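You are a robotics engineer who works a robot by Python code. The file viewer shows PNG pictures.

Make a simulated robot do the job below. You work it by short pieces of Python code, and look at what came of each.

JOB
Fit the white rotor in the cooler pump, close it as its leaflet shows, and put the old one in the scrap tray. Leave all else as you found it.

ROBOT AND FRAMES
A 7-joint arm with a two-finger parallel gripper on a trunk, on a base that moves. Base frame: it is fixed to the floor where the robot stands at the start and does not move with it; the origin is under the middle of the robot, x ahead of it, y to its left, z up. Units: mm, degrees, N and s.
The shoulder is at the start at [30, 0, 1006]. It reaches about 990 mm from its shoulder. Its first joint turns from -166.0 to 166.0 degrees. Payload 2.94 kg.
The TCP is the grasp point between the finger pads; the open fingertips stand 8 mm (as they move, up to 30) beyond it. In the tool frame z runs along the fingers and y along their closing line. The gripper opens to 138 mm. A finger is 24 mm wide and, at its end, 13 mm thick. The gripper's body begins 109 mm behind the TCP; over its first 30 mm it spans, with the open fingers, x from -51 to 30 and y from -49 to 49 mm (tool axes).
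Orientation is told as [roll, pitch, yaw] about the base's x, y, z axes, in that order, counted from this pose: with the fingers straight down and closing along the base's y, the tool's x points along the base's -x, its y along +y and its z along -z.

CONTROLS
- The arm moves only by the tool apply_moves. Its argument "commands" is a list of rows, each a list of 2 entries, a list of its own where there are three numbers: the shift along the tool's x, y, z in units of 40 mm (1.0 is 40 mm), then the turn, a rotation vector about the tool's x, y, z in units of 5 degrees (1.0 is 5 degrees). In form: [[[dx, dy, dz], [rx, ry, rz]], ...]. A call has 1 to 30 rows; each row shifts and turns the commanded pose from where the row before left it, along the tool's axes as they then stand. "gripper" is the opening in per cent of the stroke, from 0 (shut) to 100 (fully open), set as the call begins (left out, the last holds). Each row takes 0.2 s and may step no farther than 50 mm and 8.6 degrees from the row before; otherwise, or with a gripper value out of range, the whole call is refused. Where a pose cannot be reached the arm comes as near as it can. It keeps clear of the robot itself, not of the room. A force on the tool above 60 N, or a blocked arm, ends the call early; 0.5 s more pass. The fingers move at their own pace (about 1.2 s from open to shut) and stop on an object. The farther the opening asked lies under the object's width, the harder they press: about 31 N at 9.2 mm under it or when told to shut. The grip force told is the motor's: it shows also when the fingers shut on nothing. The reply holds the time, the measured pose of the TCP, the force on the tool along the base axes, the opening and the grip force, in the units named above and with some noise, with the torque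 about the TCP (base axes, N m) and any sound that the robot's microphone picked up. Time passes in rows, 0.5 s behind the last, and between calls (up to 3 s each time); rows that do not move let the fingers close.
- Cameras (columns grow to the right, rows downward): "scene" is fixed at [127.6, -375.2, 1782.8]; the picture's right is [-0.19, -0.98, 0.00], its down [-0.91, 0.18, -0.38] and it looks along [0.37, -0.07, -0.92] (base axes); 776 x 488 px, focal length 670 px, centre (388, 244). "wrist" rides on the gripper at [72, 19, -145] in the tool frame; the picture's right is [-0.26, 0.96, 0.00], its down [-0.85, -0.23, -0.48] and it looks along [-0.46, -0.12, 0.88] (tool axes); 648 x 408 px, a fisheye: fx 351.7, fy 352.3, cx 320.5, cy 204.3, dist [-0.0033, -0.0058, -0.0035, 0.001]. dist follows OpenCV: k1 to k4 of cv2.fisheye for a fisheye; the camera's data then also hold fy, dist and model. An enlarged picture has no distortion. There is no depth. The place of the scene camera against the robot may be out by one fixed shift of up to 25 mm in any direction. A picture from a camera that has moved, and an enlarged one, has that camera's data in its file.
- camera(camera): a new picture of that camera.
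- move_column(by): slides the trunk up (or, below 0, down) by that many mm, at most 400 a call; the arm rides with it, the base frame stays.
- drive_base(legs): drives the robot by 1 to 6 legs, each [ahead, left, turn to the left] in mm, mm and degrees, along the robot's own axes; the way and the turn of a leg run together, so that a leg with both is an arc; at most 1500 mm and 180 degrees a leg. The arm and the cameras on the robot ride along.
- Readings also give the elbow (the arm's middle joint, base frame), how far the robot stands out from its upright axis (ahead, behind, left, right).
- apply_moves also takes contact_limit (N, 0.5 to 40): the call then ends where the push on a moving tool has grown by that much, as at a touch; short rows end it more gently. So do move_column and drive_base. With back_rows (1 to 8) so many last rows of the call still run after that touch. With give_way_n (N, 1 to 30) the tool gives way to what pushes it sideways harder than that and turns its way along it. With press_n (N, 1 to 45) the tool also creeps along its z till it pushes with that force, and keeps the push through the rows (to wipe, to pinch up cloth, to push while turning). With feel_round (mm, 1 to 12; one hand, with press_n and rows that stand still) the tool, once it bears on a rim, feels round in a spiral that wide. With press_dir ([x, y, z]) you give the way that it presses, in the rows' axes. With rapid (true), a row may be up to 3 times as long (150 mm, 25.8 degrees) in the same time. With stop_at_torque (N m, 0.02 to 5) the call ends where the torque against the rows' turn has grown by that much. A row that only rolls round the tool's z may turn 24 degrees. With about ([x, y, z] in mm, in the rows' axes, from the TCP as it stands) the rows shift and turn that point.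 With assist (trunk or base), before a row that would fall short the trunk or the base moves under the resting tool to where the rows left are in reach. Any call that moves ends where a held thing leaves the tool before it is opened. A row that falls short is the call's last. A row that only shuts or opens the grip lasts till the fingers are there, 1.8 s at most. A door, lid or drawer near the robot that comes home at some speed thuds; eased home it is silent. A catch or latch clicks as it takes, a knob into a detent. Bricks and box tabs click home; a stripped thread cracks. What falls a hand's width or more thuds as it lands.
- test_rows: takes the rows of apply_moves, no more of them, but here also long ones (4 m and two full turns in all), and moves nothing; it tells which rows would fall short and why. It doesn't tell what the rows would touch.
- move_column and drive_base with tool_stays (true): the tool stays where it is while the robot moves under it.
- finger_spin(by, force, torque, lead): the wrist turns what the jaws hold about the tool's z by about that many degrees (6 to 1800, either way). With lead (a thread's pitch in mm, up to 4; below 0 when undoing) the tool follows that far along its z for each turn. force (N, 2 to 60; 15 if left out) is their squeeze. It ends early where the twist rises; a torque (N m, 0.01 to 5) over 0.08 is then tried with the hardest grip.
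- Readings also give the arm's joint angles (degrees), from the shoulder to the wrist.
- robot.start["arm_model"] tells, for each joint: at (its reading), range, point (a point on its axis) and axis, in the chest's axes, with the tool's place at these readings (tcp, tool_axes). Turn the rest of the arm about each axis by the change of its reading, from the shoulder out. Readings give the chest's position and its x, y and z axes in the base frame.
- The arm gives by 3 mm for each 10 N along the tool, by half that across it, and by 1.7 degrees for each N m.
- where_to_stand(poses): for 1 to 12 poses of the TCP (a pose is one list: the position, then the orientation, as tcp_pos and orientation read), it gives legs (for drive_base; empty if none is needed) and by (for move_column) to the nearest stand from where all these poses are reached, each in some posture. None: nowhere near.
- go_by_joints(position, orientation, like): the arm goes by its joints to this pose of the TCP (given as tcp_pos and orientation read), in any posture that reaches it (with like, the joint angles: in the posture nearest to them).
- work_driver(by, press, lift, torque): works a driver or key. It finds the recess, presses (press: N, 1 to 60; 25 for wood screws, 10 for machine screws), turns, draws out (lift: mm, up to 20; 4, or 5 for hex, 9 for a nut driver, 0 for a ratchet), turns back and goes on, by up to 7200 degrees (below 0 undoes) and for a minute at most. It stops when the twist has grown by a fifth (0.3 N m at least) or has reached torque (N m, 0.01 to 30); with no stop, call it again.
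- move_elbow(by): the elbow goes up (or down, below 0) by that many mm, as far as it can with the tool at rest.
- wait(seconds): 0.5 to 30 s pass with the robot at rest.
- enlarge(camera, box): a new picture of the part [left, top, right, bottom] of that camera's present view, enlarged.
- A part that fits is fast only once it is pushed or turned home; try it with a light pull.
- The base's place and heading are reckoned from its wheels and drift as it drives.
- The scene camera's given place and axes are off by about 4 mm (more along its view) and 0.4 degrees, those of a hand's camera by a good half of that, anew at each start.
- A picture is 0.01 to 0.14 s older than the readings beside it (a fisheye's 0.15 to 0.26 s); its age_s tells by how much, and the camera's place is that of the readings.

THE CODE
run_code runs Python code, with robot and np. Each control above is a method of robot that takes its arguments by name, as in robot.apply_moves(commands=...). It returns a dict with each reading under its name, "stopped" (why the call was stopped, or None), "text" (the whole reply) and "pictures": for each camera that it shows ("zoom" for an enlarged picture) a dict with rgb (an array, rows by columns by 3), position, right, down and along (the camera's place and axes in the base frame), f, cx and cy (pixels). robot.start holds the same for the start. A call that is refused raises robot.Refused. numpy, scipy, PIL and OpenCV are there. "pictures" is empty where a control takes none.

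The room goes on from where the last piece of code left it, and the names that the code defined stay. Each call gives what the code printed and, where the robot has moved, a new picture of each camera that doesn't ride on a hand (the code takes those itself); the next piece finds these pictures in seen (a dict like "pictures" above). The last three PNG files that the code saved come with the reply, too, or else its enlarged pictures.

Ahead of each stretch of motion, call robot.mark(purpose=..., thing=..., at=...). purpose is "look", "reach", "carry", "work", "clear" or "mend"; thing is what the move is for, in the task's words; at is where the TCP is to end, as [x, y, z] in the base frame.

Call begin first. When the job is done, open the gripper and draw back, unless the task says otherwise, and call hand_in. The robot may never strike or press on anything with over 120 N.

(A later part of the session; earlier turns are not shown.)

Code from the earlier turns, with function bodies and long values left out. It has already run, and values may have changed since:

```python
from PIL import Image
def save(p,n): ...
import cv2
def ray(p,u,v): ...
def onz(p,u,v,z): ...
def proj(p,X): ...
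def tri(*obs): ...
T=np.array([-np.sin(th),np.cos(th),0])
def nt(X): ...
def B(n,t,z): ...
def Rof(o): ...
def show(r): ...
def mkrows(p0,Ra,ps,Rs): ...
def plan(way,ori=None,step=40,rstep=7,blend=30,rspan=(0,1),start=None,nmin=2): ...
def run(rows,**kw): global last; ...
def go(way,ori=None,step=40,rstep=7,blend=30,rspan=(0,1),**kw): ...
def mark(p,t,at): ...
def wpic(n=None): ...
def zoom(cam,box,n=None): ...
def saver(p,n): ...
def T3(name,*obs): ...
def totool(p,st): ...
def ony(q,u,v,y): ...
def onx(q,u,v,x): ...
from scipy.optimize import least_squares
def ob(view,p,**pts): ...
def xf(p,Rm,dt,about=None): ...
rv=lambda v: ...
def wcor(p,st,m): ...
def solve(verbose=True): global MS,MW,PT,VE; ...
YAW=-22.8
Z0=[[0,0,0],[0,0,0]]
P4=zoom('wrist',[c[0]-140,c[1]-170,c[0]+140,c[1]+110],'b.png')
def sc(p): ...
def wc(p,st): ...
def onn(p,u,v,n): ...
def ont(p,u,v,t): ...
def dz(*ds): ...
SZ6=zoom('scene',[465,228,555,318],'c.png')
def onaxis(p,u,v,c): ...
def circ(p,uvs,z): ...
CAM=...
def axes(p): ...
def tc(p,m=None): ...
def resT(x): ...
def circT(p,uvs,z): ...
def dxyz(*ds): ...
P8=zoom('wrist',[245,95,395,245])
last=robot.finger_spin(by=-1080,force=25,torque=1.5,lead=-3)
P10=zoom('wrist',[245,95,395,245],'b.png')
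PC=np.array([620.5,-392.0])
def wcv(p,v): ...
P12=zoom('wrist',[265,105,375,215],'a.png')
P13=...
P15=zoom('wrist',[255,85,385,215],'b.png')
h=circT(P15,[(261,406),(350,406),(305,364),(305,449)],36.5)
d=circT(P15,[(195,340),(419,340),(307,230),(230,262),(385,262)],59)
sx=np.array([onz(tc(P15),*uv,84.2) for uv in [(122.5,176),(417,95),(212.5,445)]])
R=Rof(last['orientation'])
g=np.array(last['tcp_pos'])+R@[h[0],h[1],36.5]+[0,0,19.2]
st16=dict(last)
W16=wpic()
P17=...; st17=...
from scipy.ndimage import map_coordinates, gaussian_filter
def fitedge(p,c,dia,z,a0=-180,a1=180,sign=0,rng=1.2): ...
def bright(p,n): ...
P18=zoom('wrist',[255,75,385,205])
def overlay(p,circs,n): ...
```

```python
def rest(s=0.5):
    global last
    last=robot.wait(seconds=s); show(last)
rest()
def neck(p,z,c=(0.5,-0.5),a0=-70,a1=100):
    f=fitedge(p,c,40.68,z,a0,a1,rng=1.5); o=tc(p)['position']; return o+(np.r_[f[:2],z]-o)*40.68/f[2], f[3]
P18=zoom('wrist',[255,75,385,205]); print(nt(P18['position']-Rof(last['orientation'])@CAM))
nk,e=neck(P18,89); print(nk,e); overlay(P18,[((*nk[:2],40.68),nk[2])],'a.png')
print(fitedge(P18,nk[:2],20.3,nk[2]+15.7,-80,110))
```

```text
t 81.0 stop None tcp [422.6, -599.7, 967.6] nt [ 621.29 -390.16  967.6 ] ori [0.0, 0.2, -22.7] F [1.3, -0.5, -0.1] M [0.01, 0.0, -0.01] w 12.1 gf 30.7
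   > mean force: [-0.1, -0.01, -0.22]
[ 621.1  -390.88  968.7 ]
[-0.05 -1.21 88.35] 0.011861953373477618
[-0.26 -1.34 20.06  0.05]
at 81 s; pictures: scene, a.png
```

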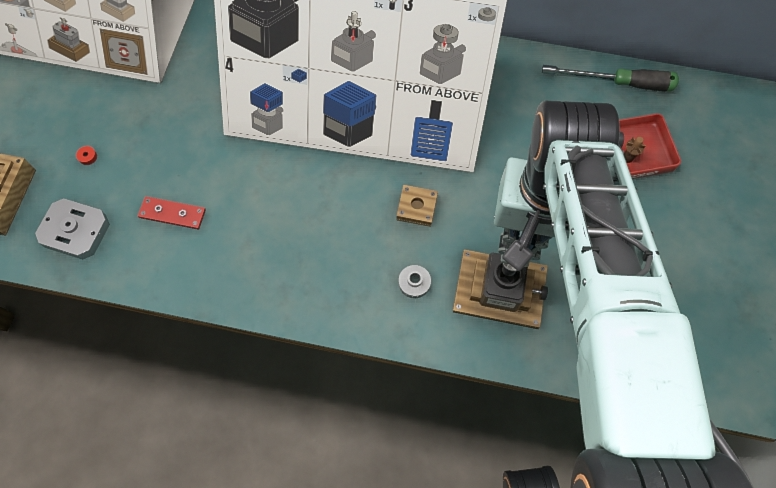

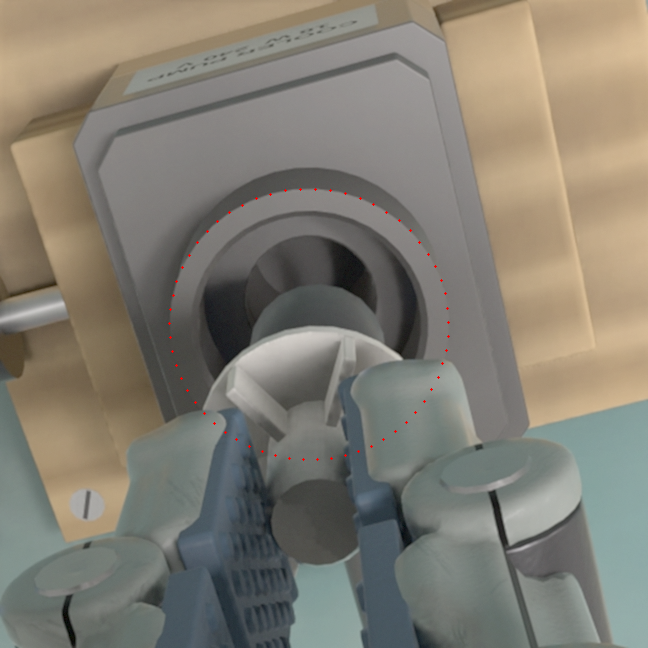

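```python
mark('carry','white rotor',B(*PC,909))
run(dxyz((0.1,-0.7,4),(0,-0.6,5),(0,0,5),(0,0,4),(0,0,3),(0,0,3),(0,0,3),(0,0,3),(0,0,4),(0,0,5),(0,0,5),(0,0,5),(0,0,4),(0,0,3),(0,0,2),(0,0,1.5),(0,0,1.5)),contact_limit=5)
P19=zoom('wrist',[265,105,375,215]); bright(P19,'a.png'); bright(P12,'b.png'); print(neck(P19,last['tcp_pos'][2]-878.7,(0,0),-40,70))
```

```text
t 85.1 stop stopped in row 17: the force on the tool changed by as much as was asked; the commanded pose now lies on the row's line, as far along as the tool got tcp [421.2, -602.1, 910.5] nt [ 620.93 -392.92  910.5 ] ori [0.0, 0.2, -22.7] F [-0.4, -0.5, -0.3] M [0.01, 0.01, -0.02] w 12.1 gf 31.0
   > joints allow a turn about the tool's z of: [210.0, -190.0]
   > stopped in row 17: the force on the tool changed by as much as was asked; the commanded pose now lies on the row's line, as far along as the tool got
(array([ 0.46,  0.39, 31.34]), np.float64(0.003717718693234673))
at 85 s; pictures: scene, a.png, b.png
```

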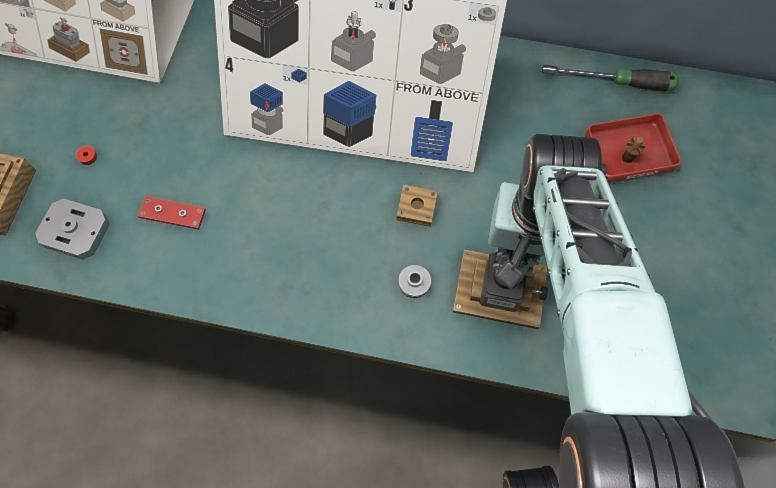

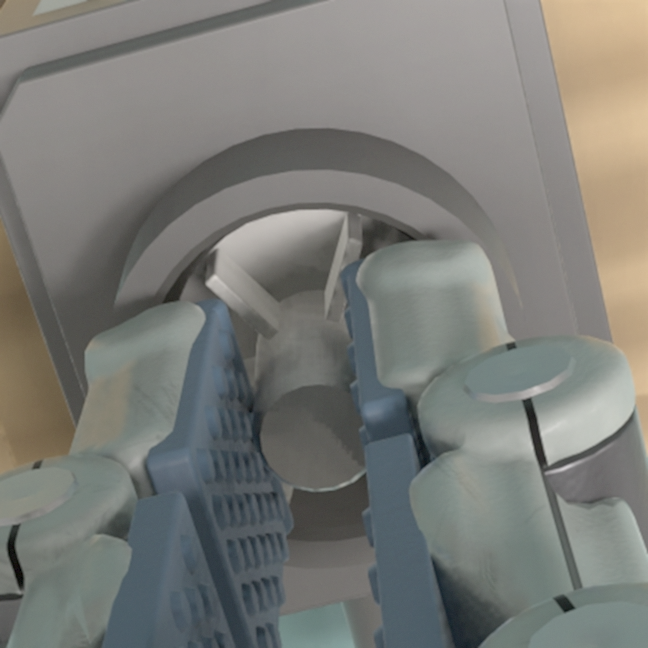

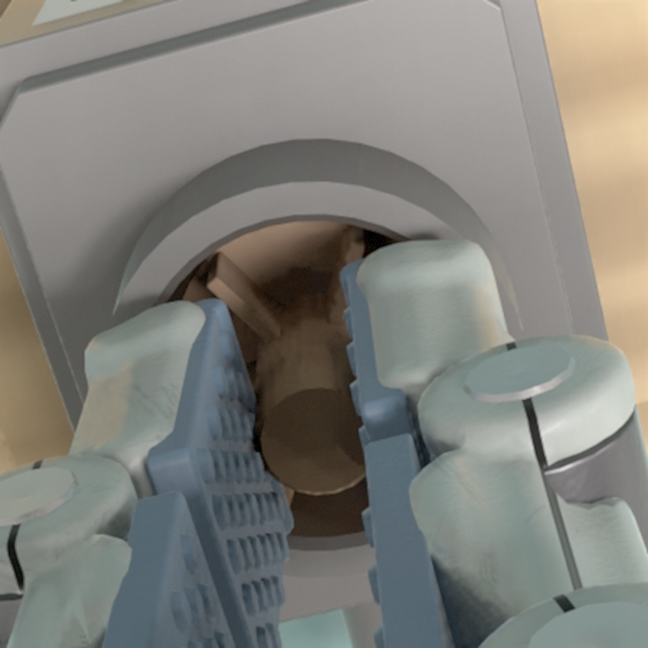

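```python
CZ=zoom('scene',[390,260,440,302],'c.png')
def fitw(q,p,c,dia,z,a0=-180,a1=180,rng=1.5):
    g=gaussian_filter((p['rgb'].astype(float)/255)**0.6,(1,1,0)); c=np.array(c,float); r=dia/2
    for it in range(3):
        X=[]
        for a in np.radians(np.linspace(a0,a1,40)):
            rs=np.linspace(r-rng,r+rng,49); P_=np.array([[c[0]+x*np.cos(a),c[1]+x*np.sin(a),z] for x in rs]); uv=np.array([proj(q,B(*x)) for x in P_])
            v=np.array([map_coordinates(g[...,k],[uv[:,1]-.5,uv[:,0]-.5],order=1) for k in range(3)]); e=np.linalg.norm(np.gradient(v,axis=1),axis=0); X.append(P_[np.argmax(e),:2])
        X=np.array(X); s=least_squares(lambda x:np.linalg.norm(X-x[:2],axis=1)-x[2],[*c,r],loss='cauchy',f_scale=0.08); c,r=s.x[:2],s.x[2]
    return np.r_[c,2*r,np.median(abs(s.fun))]
cc=fitw(sc(CZ),CZ,(604.6,-262.6),49,814,-90,90); print(cc,fitw(sc(CZ),CZ,(604.6,-262.6),16.5,825),fitw(sc(SZ6),SZ6,PC,49,881.5,-90,90))
assert np.linalg.norm(cc[:2]-[604.6,-262.6])<3
cp=np.array([604.6,-262.6])
p=np.array(last['tcp_pos'])
mark('clear','white rotor',p+[0,0,22])
run([Z0,Z0]+dz(-6,-10,-6),gripper=50)
P20=zoom('wrist',[280,115,350,185]); bright(P20,'a.png')
mark('reach','cap',B(*cp,830.5))
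go([B(*PC,942)+20*T,B(*cp,942),B(*cp,846)],[0,0,YAW],blend=50)
rest()
P21=zoom('wrist',[245,85,395,235],'b.png')
def ring(p,dia,z,c=(0,0),a0=-70,a1=100,rng=2):
    f=fitedge(p,c,dia,z,a0,a1,rng=rng); o=tc(p)['position']; return f,o+(np.r_[f[:2],z]-o)*dia/f[2]
print(ring(P21,49,last['tcp_pos'][2]-813.5,a0=100,a1=280),ring(P10,49,16.5,a0=120,a1=260))
```

```text
[ 604.71 -261.9    49.09    0.01] [ 604.44 -261.93   16.81    0.  ] [ 620.48 -392.04   49.2     0.06]
t 87.1 stop None tcp [421.4, -602.1, 931.0] nt [ 621.11 -392.84  931.  ] ori [0.0, 0.2, -22.7] F [0.0, -0.1, -0.3] M [0.0, 0.01, 0.0] w 68.9 gf 0.0
   > joints allow a turn about the tool's z of: [170.0, -190.0]
t 88.9 stop None tcp [456.4, -475.1, 844.7] nt [ 604.39 -262.17  844.7 ] ori [-0.3, -0.3, -22.7] F [-0.8, 1.3, -0.1] M [0.03, -0.03, 0.0] w 68.9 gf 0.1
   > joints allow a turn about the tool's z of: [190.0, -250.0]
t 89.4 stop None tcp [456.6, -475.6, 844.9] nt [ 604.77 -262.55  844.9 ] ori [-0.2, -0.3, -22.7] F [0.0, 0.6, -0.4] M [0.03, 0.0, 0.02] w 68.9 gf 0.1
   > mean force: [-0.41, 0.03, 0.2]
(array([ 0.03, -0.6 , 48.87,  0.01]), array([-0.16, -0.65, 31.86])) (array([-0.01,  0.09, 49.19,  0.  ]), array([ 0.26,  0.17, 15.88]))
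at 89 s; pictures: scene, c.png, a.png, b.png
```

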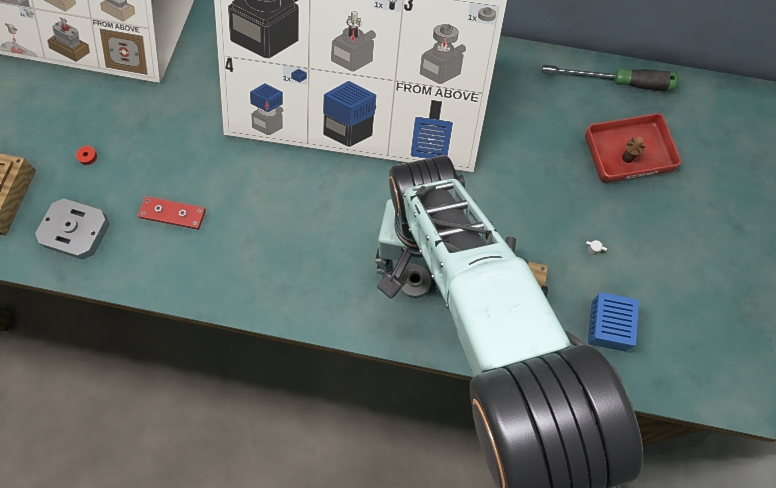

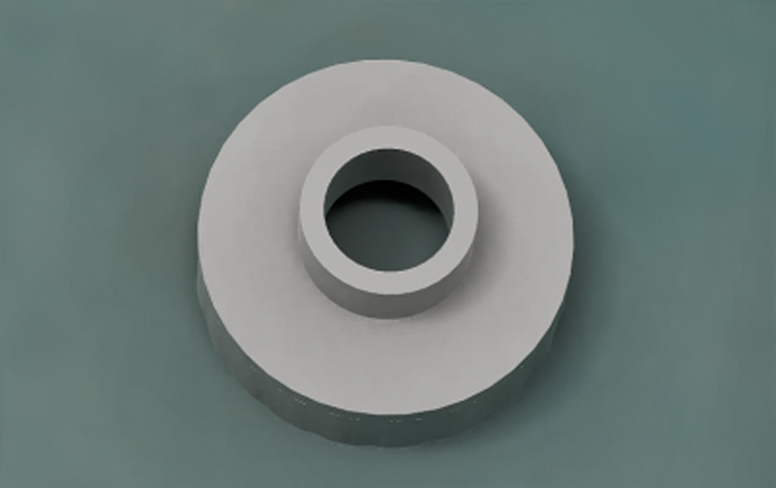

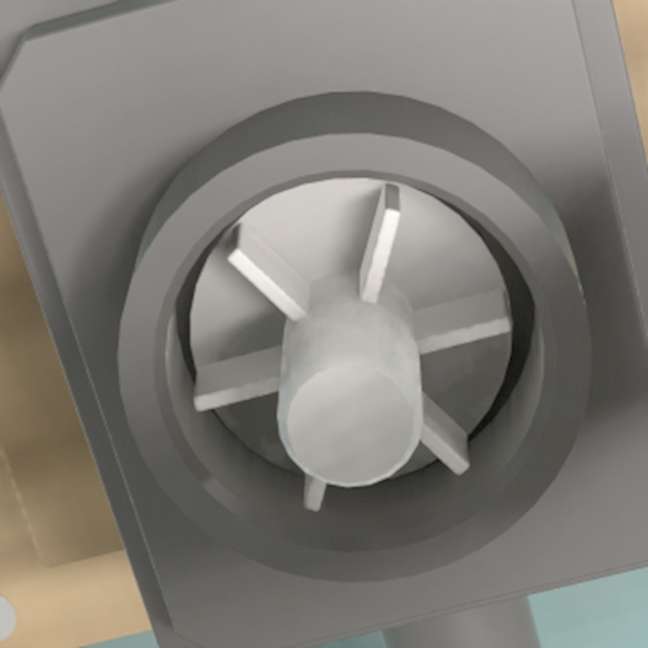

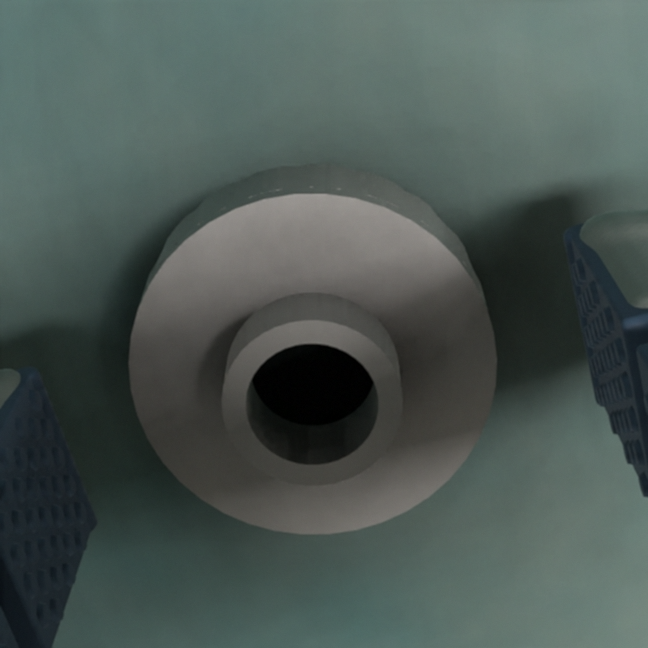

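```python
R=Rof(last['orientation']); g=np.array(last['tcp_pos'])+R@[-0.3,-0.75,15.0]
go([g],[0,0,YAW],step=8)
run([Z0]*2,gripper=20)
P22=zoom('wrist',[245,95,395,245]); print(ring(P22,49,16.8,a0=120,a1=260))
assert 45<last['grip_width']<52
mark('carry','cap',B(*PC,904))
p=np.array(last['tcp_pos'])
go([p+[0,0,118],B(*PC,948),B(*PC,929)],None,blend=40,step=35)
rest()
W23=wpic('a.png'); P23=zoom('wrist',[245,65,415,235]); bright(P23,'b.png'); Q23=zoom('wrist',[195,30,425,230],'c.png');print(nt(P23['position']-Rof(last['orientation'])@CAM))
```

```text
t 90.5 stop None tcp [456.8, -475.5, 830.2] nt [ 604.91 -262.38  830.2 ] ori [0.1, 0.3, -22.7] F [-0.1, 0.0, 1.4] M [-0.02, -0.04, -0.03] w 68.9 gf 0.1
   > joints allow a turn about the tool's z of: [190.0, -250.0]
t 91.4 stop None tcp [456.8, -475.7, 830.1] nt [ 604.99 -262.57  830.1 ] ori [0.1, 0.3, -22.7] F [0.1, 0.0, -0.5] M [-0.04, 0.01, 0.03] w 47.7 gf 30.6
   > mean force: [0.0, -0.04, 0.01]
   > joints allow a turn about the tool's z of: [190.0, -250.0]
(array([-0.18,  0.1 , 48.94,  0.  ]), array([-0.26,  0.08, 16.99]))
t 93.8 stop None tcp [420.0, -602.6, 930.8] nt [ 620.01 -393.84  930.8 ] ori [0.1, 0.3, -22.7] F [-0.5, -1.1, 0.0] M [-0.01, -0.04, 0.02] w 47.7 gf 31.2
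   > joints allow a turn about the tool's z of: [170.0, -190.0]
t 94.3 stop None tcp [420.2, -602.3, 931.1] nt [ 620.08 -393.49  931.1 ] ori [0.1, 0.3, -22.7] F [0.5, 0.5, -0.4] M [-0.01, 0.02, 0.01] w 47.7 gf 30.7
   > mean force: [-0.45, 0.24, -0.1]
[ 619.62 -392.87  929.75]
at 94 s; pictures: scene, a.png, b.png, c.png
```

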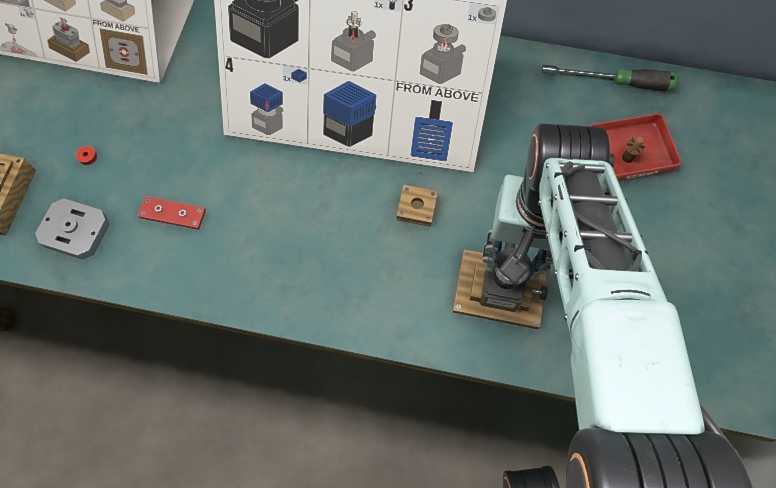

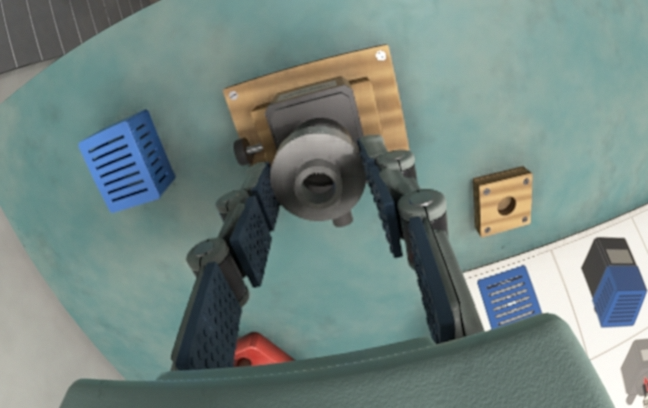

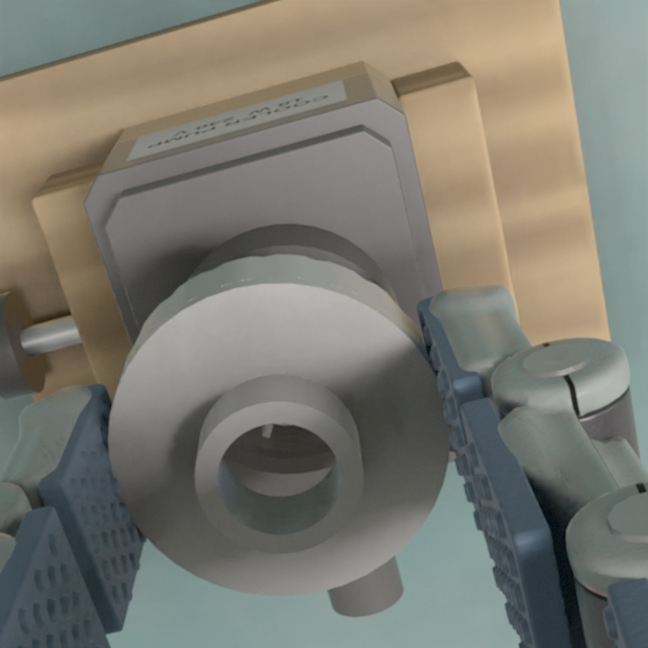

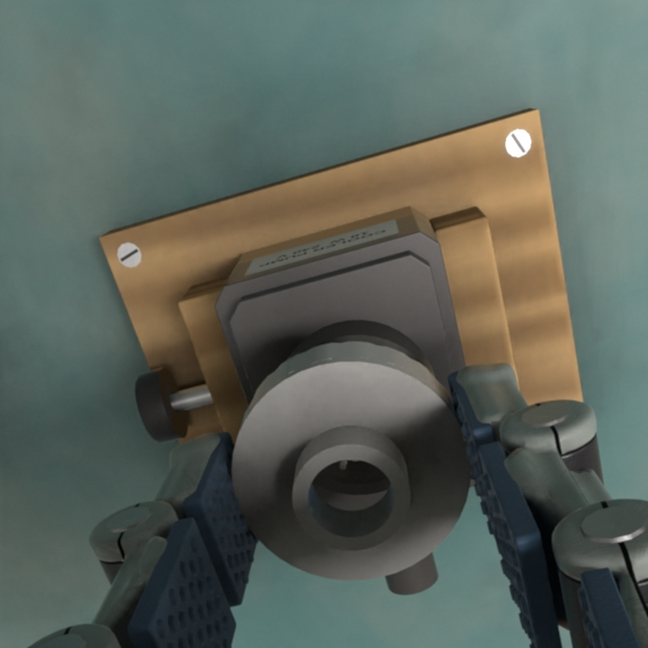

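```python
def ortho(p,z,x0=45,x1=-45,y0=-45,y1=45,k=10):
    q=tc(p); xs=np.linspace(x0,x1,int(abs(x1-x0)*k)+1); ys=np.linspace(y0,y1,int(abs(y1-y0)*k)+1)
    X,Y=np.meshgrid(xs,ys,indexing='ij'); D=np.stack([X,Y,np.full_like(X,z)],-1)-q['position']; c=D@axes(q)
    return cv2.remap(p['rgb'],(q['cx']+q['f']*c[...,0]/c[...,2]-.5).astype('f4'),(q['cy']+q['f']*c[...,1]/c[...,2]-.5).astype('f4'),cv2.INTER_LINEAR)
def grad(im):
    g=gaussian_filter((im.astype('f4').mean(-1)/255)**0.5,2); a,b=np.gradient(g); return np.sqrt(np.hypot(a,b)).astype('f4')
NK18=nk.copy()
TPL=grad(ortho(P18,NK18[2]+18,NK18[0]+39,NK18[0]+26,NK18[1]-32,NK18[1]+32))
def pumpT(p,zs):
    out=[]
    for z in zs:
        m=cv2.matchTemplate(grad(ortho(p,z+18,45,20,-38,38)),TPL,cv2.TM_CCOEFF_NORMED); i,j=np.unravel_index(m.argmax(),m.shape); out.append([6-i/10,j/10-6,z,m.max()*100])
    return np.array(out)
print(pumpT(P23,np.arange(49,55,0.5)))
print(ring(P23,49,16.9,a0=120,a1=260))
print('ref, cap seated',pumpT(P8,[17,18,19,20,21]),ring(P8,49,16.9,a0=120,a1=260))
```

```text
[[-0.2   1.4  49.   74.46]
 [-0.3   1.5  49.5  74.88]
 [-0.4   1.4  50.   75.22]
 [-0.5   1.4  50.5  75.43]
 [-0.6   1.4  51.   75.43]
 [-0.7   1.4  51.5  75.16]
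 [-0.7   1.3  52.   74.96]
 [-0.8   1.3  52.5  74.92]
 [-0.9   1.3  53.   74.51]
 [-1.    1.3  53.5  73.71]
 [-1.1   1.2  54.   72.74]
 [-1.2   1.2  54.5  71.62]]
(array([-0.42,  0.13, 48.79,  0.01]), array([-0.72,  0.05, 17.59]))
ref, cap seated [[ 0.6   0.3  17.   44.32]
 [ 0.4   0.2  18.   43.93]
 [ 0.2   0.1  19.   43.05]
 [ 0.    0.   20.   41.59]
 [-0.2   0.   21.   39.72]] (array([-0.55,  0.09, 49.11,  0.01]), array([-0.39,  0.14, 16.53]))
at 94 s; pictures: none, as the robot has not moved
```

```python
run(dxyz((-0.2,0.8,5),(0,0.5,5),(0,0,5),(0,0,4),(0,0,3),(0,0,2),(0,0,2),(0,0,2),(0,0,2),(0,0,2)),contact_limit=6)
P24=zoom('wrist',[245,65,415,235]); bright(P24,'a.png'); zoom('scene',[465,228,555,318],'b.png')
o=pumpT(P24,np.arange(19,34,0.5)); print(o[o[:,3].argmax()],ring(P24,49,16.9,a0=120,a1=260))
```

```text
t 97.0 stop stopped in row 10: the force on the tool changed by as much as was asked; the commanded pose now lies on the row's line, as far along as the tool got tcp [421.2, -602.1, 903.3] nt [ 620.93 -392.92  903.3 ] ori [0.1, 0.2, -22.7] F [-1.4, -3.0, 0.5] M [-0.02, -0.02, 0.02] w 47.7 gf 30.8
   > joints allow a turn about the tool's z of: [210.0, -190.0]
   > stopped in row 10: the force on the tool changed by as much as was asked; the commanded pose now lies on the row's line, as far along as the tool got
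[ 0.5   0.2  22.5  65.88] (array([-0.35,  0.14, 48.87,  0.01]), array([-0.55,  0.08, 17.34]))
at 97 s; pictures: scene, a.png, b.png
```

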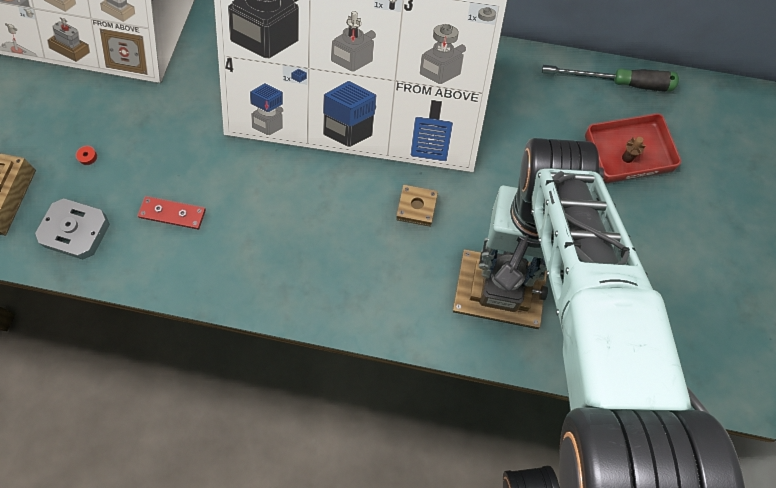

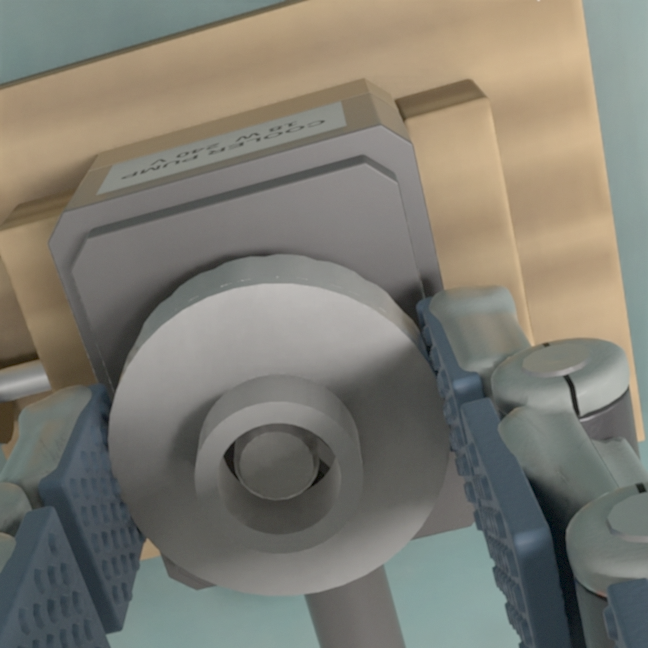

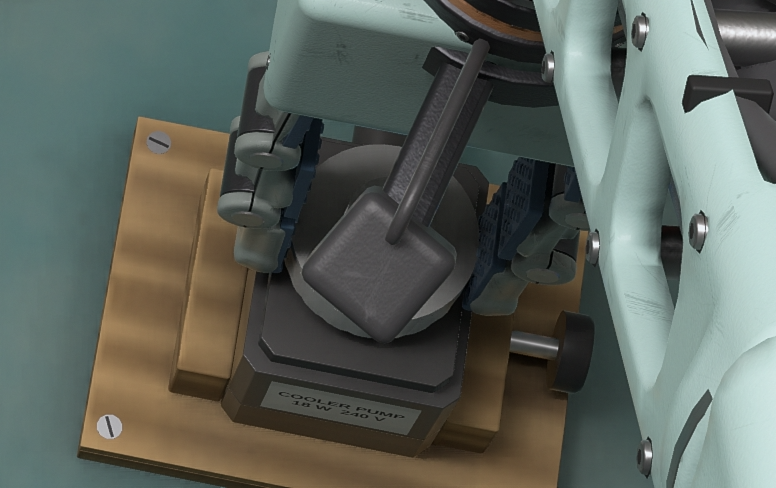

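```python
mark('work','cap',B(*PC,898))
last=robot.finger_spin(by=900,force=25,torque=0.8,lead=3); show(last); print(last['joint angles'])
W25=wpic('a.png'); P25=zoom('wrist',[245,65,415,235]); bright(P25,'b.png'); SZ25=zoom('scene',[465,228,555,318],'c.png')
```

```text
t 126.4 stop it turns too hard, or the strokes slip, at about 0.71 N m tcp [421.4, -601.8, 898.1] nt [ 621.   -392.56  898.1 ] ori [-0.1, 0.5, -50.9] F [0.2, -0.5, -0.8] M [0.01, -0.01, 0.0] w 71.7 gf 0.1
   > mean force: [-0.1, -0.1, 0.25]
   > fingers rolled: 550.0
   > strokes: 6
   > stopped: it turns too hard, or the strokes slip, at about 0.71 N m
[-13.0, 17.3, -28.9, 109.8, 10.2, 55.8, 30.3]
at 126 s; pictures: scene, a.png, b.png, c.png
```

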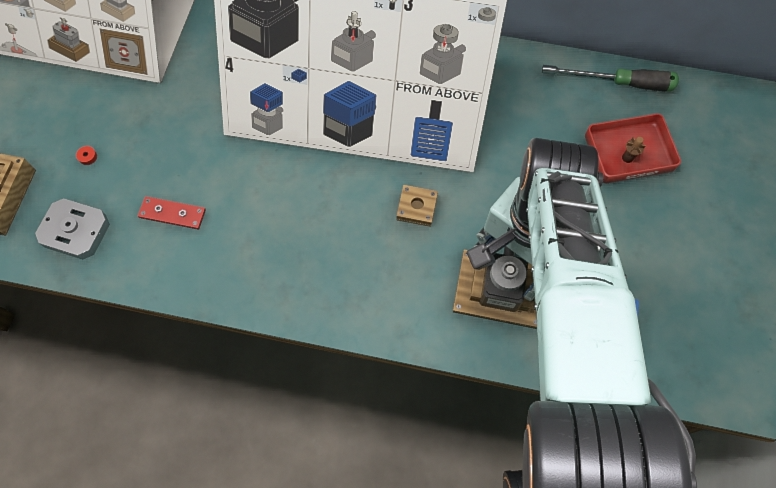

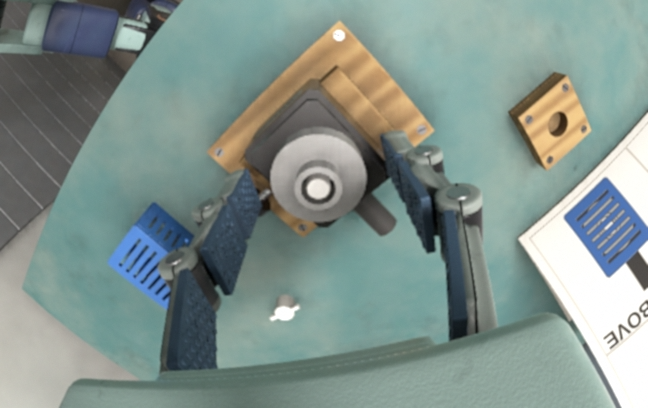

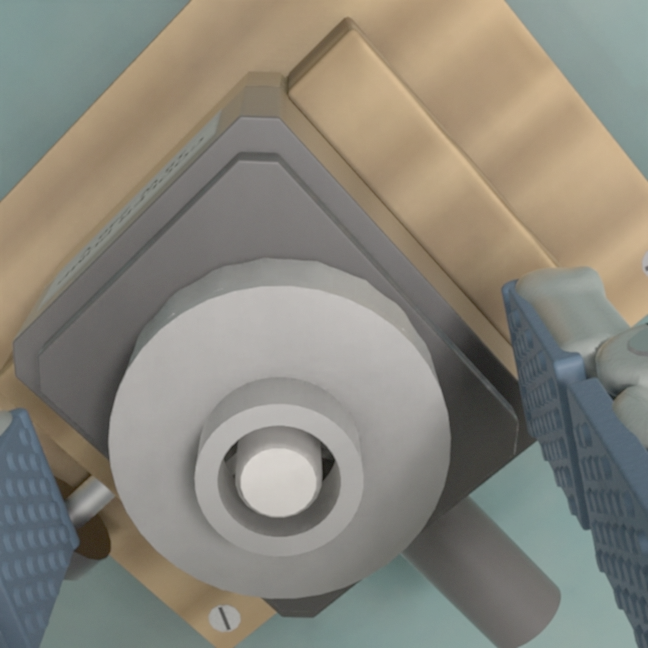

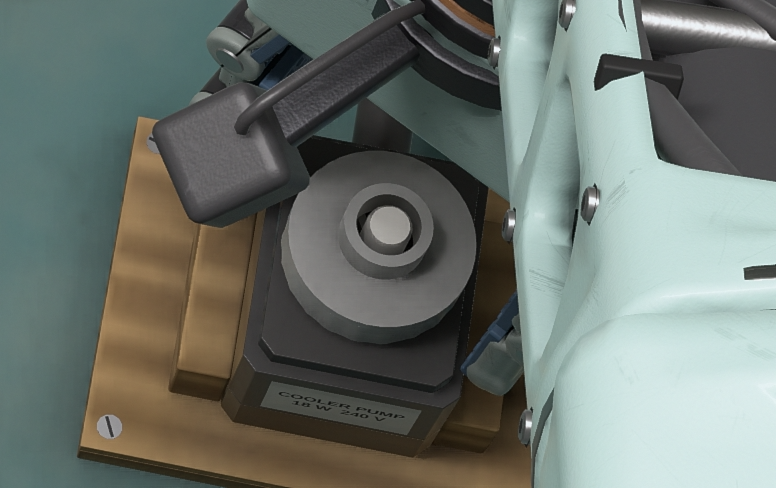

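```python
np.set_printoptions(precision=3)
for nme,p in (('orig',SZ6),('now',SZ25),('now',zoom('scene',[465,228,555,318]))):
    print(nme,fitw(sc(p),p,PC,49,881.5,-100,30,rng=.8),fitw(sc(p),p,PC,49,881.5,rng=.8),fitw(sc(p),p,PC,16.7,892.5,rng=.8))
np.set_printoptions(precision=2)
a=np.hstack([SZ6['rgb'][130:400,250:500],SZ25['rgb'][130:400,250:500]]); Image.fromarray(cv2.resize(a,None,fx=2.5,fy=2.5,interpolation=cv2.INTER_CUBIC)).save('a.png')
print(ring(P25,49,16.9,a0=120,a1=260),ring(P8,49,16.9,a0=120,a1=260))
```

```text
orig [ 620.522 -391.987   49.17     0.049] [ 620.528 -392.047   49.068    0.031] [ 620.185 -391.946   16.704    0.032]
now [ 620.549 -392.026   49.102    0.034] [ 620.558 -392.039   49.074    0.048] [ 620.193 -391.929   16.745    0.03 ]
now [ 620.548 -392.022   49.104    0.032] [ 620.541 -392.038   49.061    0.041] [ 620.193 -391.928   16.745    0.031]
(array([-0.74,  0.1 , 49.06,  0.01]), array([-0.65,  0.12, 16.7 ])) (array([-0.55,  0.09, 49.11,  0.01]), array([-0.39,  0.14, 16.53]))
at 126 s; pictures: a.png
```

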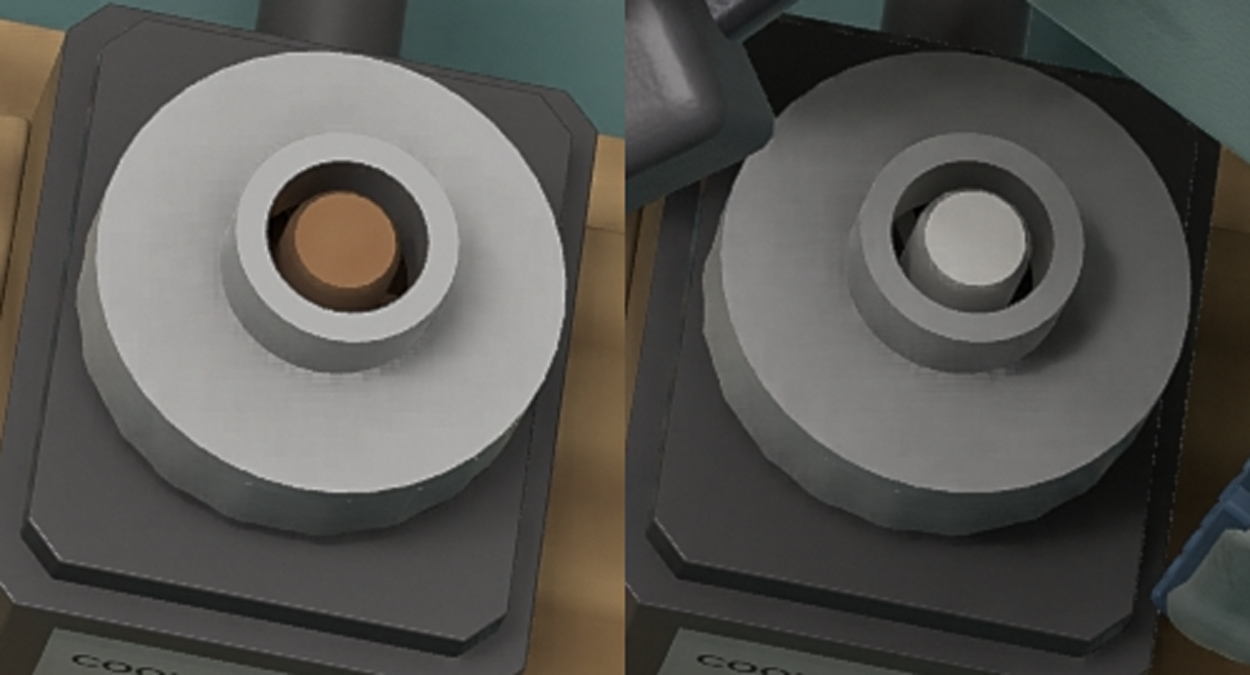

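```python
p=np.array(last['tcp_pos']); sp=np.array([597.9,-559.8])
mark('reach','strainer',B(*sp,841))
go([p+[0,0,50],B(*sp,948),B(*sp,862)],[0,0,YAW],blend=35,rspan=(0.08,0.75),gripper=60)
rest()
P26=zoom('wrist',[200,40,440,280],'a.png')
def slotsT(p,z):
    im=ortho(p,z,35,-35,-30,30); g=im[...,2].astype(float); bg=cv2.morphologyEx(g,cv2.MORPH_CLOSE,np.ones((51,1),'uint8')); m=(g<0.6*bg).astype('uint8')
    n,lab,stt,cen=cv2.connectedComponentsWithStats(m); out=[]
    for i in range(1,n):
        if 380<stt[i,2]<460 and stt[i,3]<70:
            I,J=np.nonzero(lab==i); k=np.polyfit(J,I,1)[0]; out.append([35-cen[i][1]/10,(stt[i,0]+stt[i,2]/2-.5)/10-30,stt[i,2]/10,np.degrees(k)])
    return np.array(out)
print(slotsT(P4,1.8)); print(slotsT(P26,last['tcp_pos'][2]-839.1))
```

```text
t 128.9 stop None tcp [335.1, -747.3, 861.2] nt [ 597.53 -560.1   861.2 ] ori [0.0, -0.2, -23.0] F [-0.1, -0.3, 0.6] M [0.0, -0.02, 0.0] w 82.9 gf 0.1
   > joints allow a turn about the tool's z of: [240.0, -160.0]
t 129.4 stop None tcp [335.2, -747.1, 861.4] nt [ 597.55 -559.87  861.4 ] ori [0.0, -0.2, -23.0] F [-0.2, 0.0, -0.7] M [0.01, -0.01, 0.01] w 82.9 gf 0.0
   > mean force: [-0.03, 0.27, 0.21]
[[ 24.2    0.2   41.7    0.17]
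 [ 16.24   0.25  41.4    0.15]
 [  8.34   0.2   41.1   -0.18]
 [  0.35   0.35  41.     0.17]
 [ -7.66   0.05  41.2    0.32]
 [-15.52   0.3   41.1    0.12]
 [-23.48   0.2   41.5    0.26]]
[[ 22.22  -0.25  41.6   -0.1 ]
 [ 14.3   -0.15  41.4   -0.02]
 [  6.34  -0.25  41.4   -0.01]
 [ -1.62  -0.3   41.5   -0.1 ]
 [ -9.77  -0.3   41.3    0.04]
 [-17.43  -0.1   41.3   -0.15]
 [-25.38  -0.05  41.4   -0.01]]
at 129 s; pictures: scene, a.png
```

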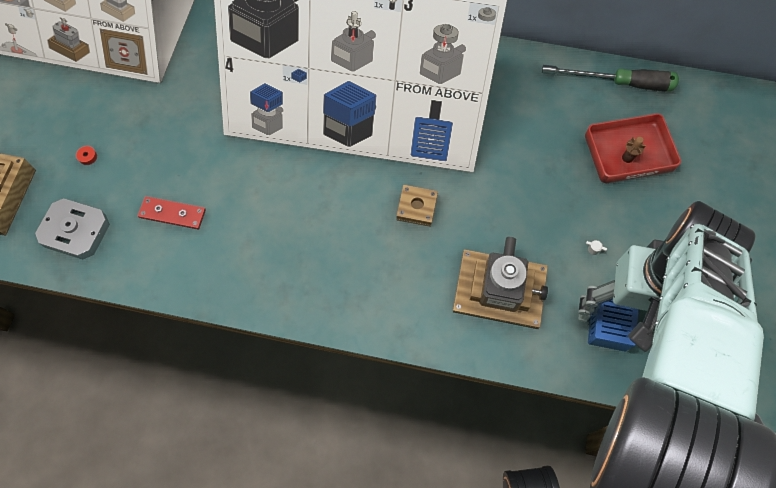

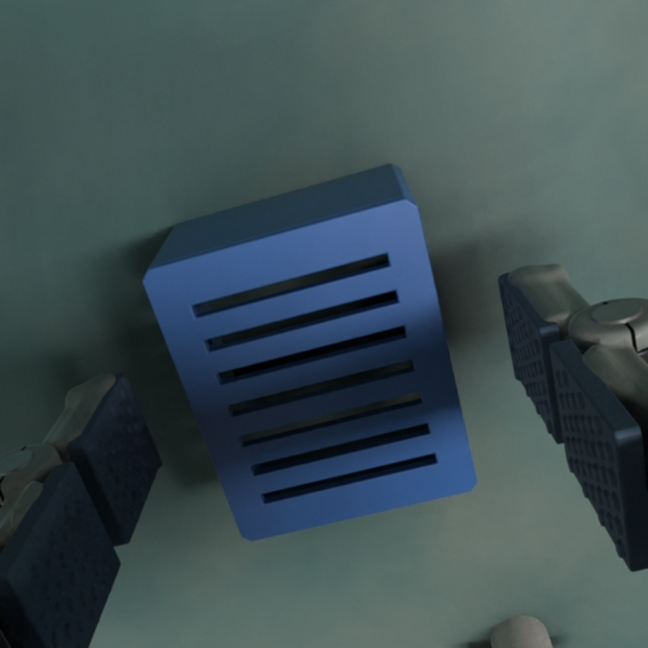

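```python
SZ26=zoom('scene',[465,228,555,318])
np.set_printoptions(precision=3)
for p in (SZ6,SZ26): print(fitw(sc(p),p,PC,49,881.5,-100,30,rng=.8),fitw(sc(p),p,PC,49,881.5,rng=.8),fitw(sc(p),p,PC,16.7,892.5,rng=.8))
np.set_printoptions(precision=2)
a=np.hstack([SZ6['rgb'][130:400,250:500],SZ26['rgb'][130:400,250:500]]); Image.fromarray(cv2.resize(a,None,fx=2.5,fy=2.5,interpolation=cv2.INTER_CUBIC)).save('a.png')
run(dxyz((-1.1,-0.3,10),(-0.6,-0.1,7.5),(0,0,3)))
run([Z0]*2,gripper=30)
assert 55<last['grip_width']<62
mark('carry','strainer',B(*PC,899))
p=np.array(last['tcp_pos'])
go([p+[0,0,122],B(*PC,963),B(*PC,937)],[0,0,YAW],blend=40,step=35)
rest()
P27=zoom('wrist',[200,25,450,275]); bright(P27,'b.png'); print(slotsT(P27,1.8).mean(0)); print(nt(P27['position']-Rof(last['orientation'])@CAM))
Q27=zoom('wrist',[255,55,375,175]); bright(Q27,'c.png')
```

```text
[ 620.522 -391.987   49.17     0.049] [ 620.528 -392.047   49.068    0.031] [ 620.185 -391.946   16.704    0.032]
[ 620.548 -392.017   49.115    0.038] [ 620.553 -392.026   49.09     0.034] [ 620.181 -391.913   16.764    0.033]
t 130.2 stop None tcp [336.9, -747.5, 841.0] nt [ 599.27 -559.59  841.  ] ori [0.0, -0.2, -23.0] F [0.4, 0.1, -0.6] M [0.01, -0.02, -0.01] w 82.9 gf 0.0
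   > joints allow a turn about the tool's z of: [240.0, -160.0]
t 131.2 stop None tcp [336.8, -747.5, 841.1] nt [ 599.18 -559.62  841.1 ] ori [0.1, -0.2, -22.7] F [-0.8, 0.7, -0.1] M [-0.03, 0.0, -0.03] w 58.1 gf 31.0
   > mean force: [-0.02, 0.0, 0.01]
   > joints allow a turn about the tool's z of: [240.0, -160.0]
t 134.0 stop None tcp [421.8, -602.4, 936.3] nt [ 621.6  -392.96  936.3 ] ori [0.0, 0.1, -22.8] F [-0.5, -0.8, -1.2] M [0.0, -0.01, -0.04] w 58.1 gf 30.8
   > joints allow a turn about the tool's z of: [220.0, -180.0]
t 134.5 stop None tcp [421.6, -602.5, 936.6] nt [ 621.45 -393.13  936.6 ] ori [-0.1, 0.1, -22.8] F [-0.5, -0.1, 0.1] M [0.0, 0.01, 0.0] w 58.1 gf 30.9
   > mean force: [0.1, -0.35, -0.38]
[ 0.95  0.49 41.18 -0.14]
[ 621.39 -392.2   936.56]
at 135 s; pictures: scene, a.png, b.png, c.png
```

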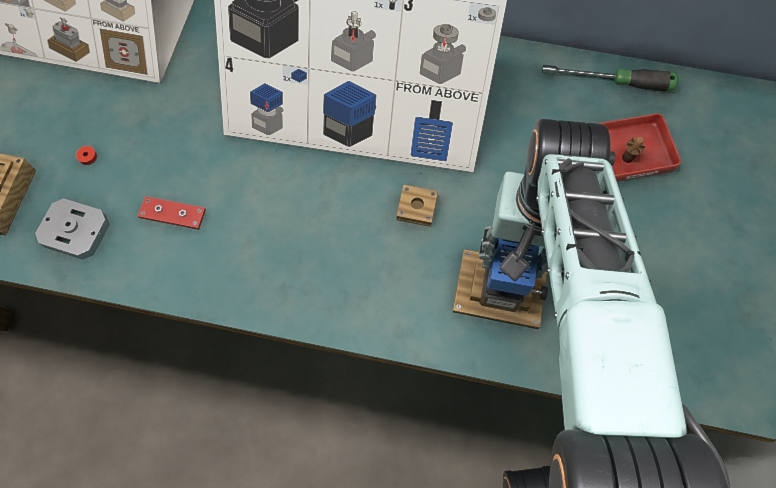

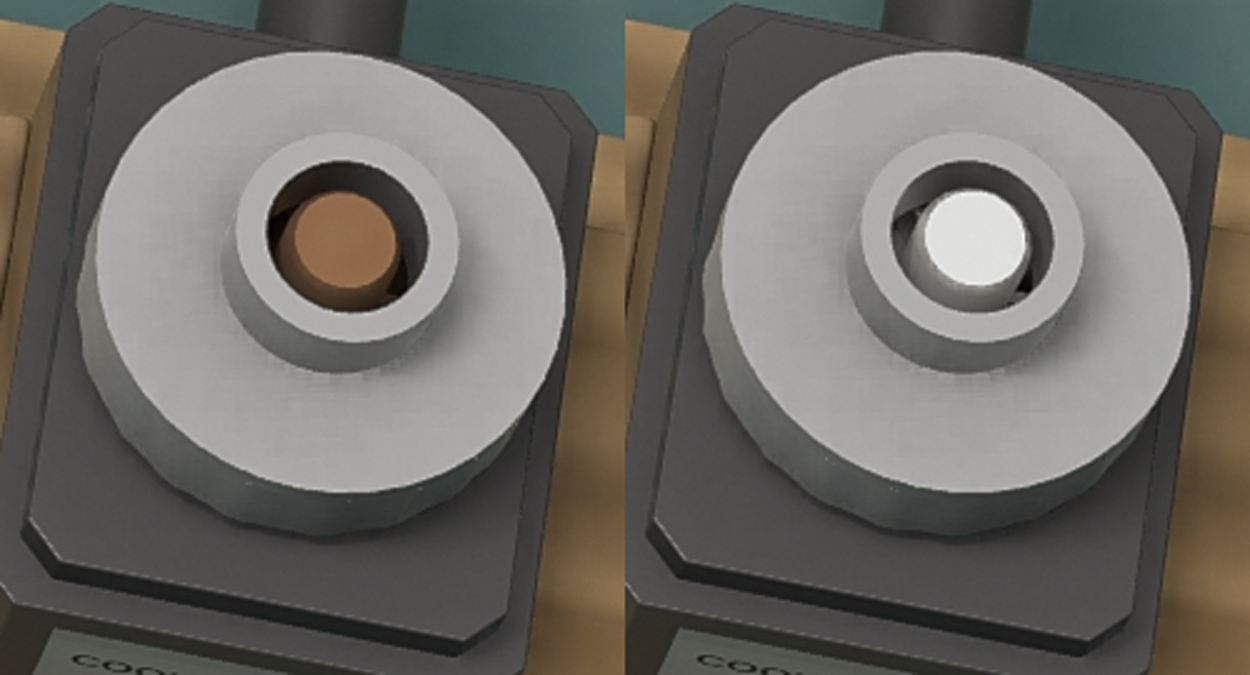

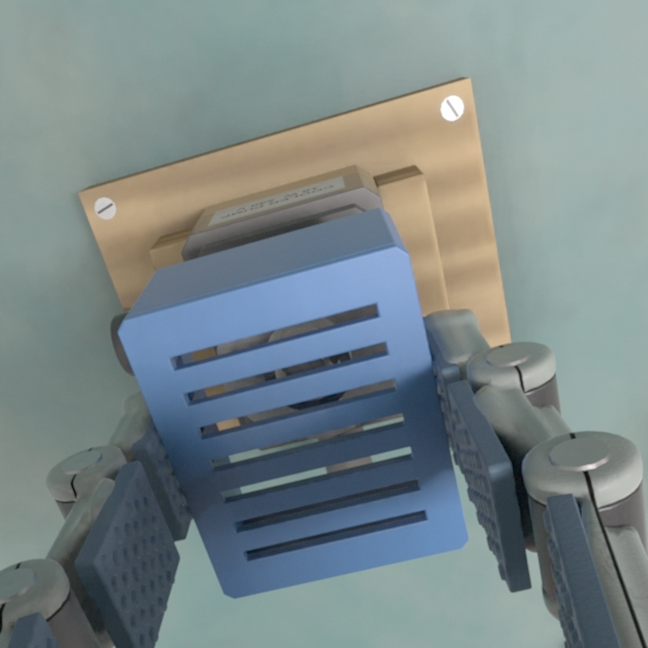

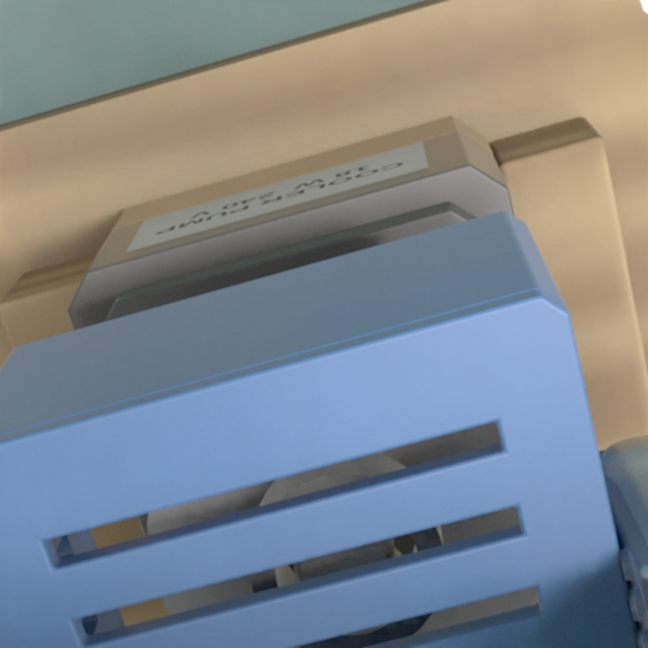

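```python
o=pumpT(Q27,np.arange(55,61,0.5)); print(o)
def shift(pa,pb,z,box,za=None):
    x0,x1,y0,y1=box; t=grad(ortho(pa,za or z,x0,x1,y0,y1)); m=cv2.matchTemplate(grad(ortho(pb,z,x0+4,x1-4,y0-4,y1+4)),t,cv2.TM_CCOEFF_NORMED); i,j=np.unravel_index(m.argmax(),m.shape); return np.array([4-i/10,j/10-4,m.max()])
print('in hand vs first grip',shift(P4,P27,1.8,(38,-38,-31,31)),shift(P4,P27,41,(39,31,-31,31)))
print('rim corners',onz(tc(Q27),15,348,41),onz(tc(Q27),507,211,41))
print('body corners',onz(tc(Q27),89,270,78.3),onz(tc(Q27),472,165,78.3))
print('first: screws',[onz(tc(P4),*uv,86.7) for uv in [(124,248.5),(468.5,149.5)]])
print('now: screws',[onz(tc(P27),*uv,124.1) for uv in [(105.5,208.5),(452.5,108.5)]])
```

```text
[[ 1.2   0.7  55.   39.12]
 [ 1.1   0.7  55.5  39.41]
 [ 1.    0.6  56.   39.51]
 [ 1.    0.6  56.5  39.63]
 [ 0.9   0.6  57.   40.06]
 [ 0.8   0.6  57.5  40.12]
 [ 0.7   0.5  58.   39.84]
 [ 0.7   0.5  58.5  39.24]
 [ 0.6   0.5  59.   39.21]
 [ 0.5   0.5  59.5  38.85]
 [ 0.4   0.5  60.   38.2 ]
 [ 0.3   0.5  60.5  37.26]]
in hand vs first grip [0.6  0.2  0.83] [ 0.7  -0.1   0.55]
rim corners [ 35.62 -26.85  41.  ] [35.56 27.36 41.  ]
body corners [ 35.39 -23.71  78.3 ] [34.96 25.9  78.3 ]
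first: screws [array([ 43.48, -57.  ,  86.7 ]), array([43.23, 58.56, 86.7 ])]
now: screws [array([ 43.38, -56.81, 124.1 ]), array([ 42.99,  58.86, 124.1 ])]
at 135 s; pictures: none, as the robot has not moved
```

```python
run(dxyz((-0.3,0.25,5),(-0.15,0.1,5),(0,0,5),(0,0,5),(0,0,5),(0,0,4),(0,0,3),(0,0,2),(0,0,2),(0,0,2),(0,0,2),(0,0,2)),contact_limit=10)
P28=zoom('wrist',[200,25,450,275]); bright(P28,'a.png'); zoom('scene',[450,215,560,330],'b.png');
```

```text
t 137.7 stop stopped in row 12: the force on the tool changed by as much as was asked; the commanded pose now lies on the row's line, as far along as the tool got tcp [421.7, -601.6, 898.1] nt [ 621.2  -392.26  898.1 ] ori [0.0, -0.1, -22.7] F [0.1, -0.2, -0.6] M [0.02, -0.1, 0.02] w 58.1 gf 31.1
   > joints allow a turn about the tool's z of: [210.0, -190.0]
   > heard: snap
   > stopped in row 12: the force on the tool changed by as much as was asked; the commanded pose now lies on the row's line, as far along as the tool got
at 138 s; pictures: scene, a.png, b.png
```

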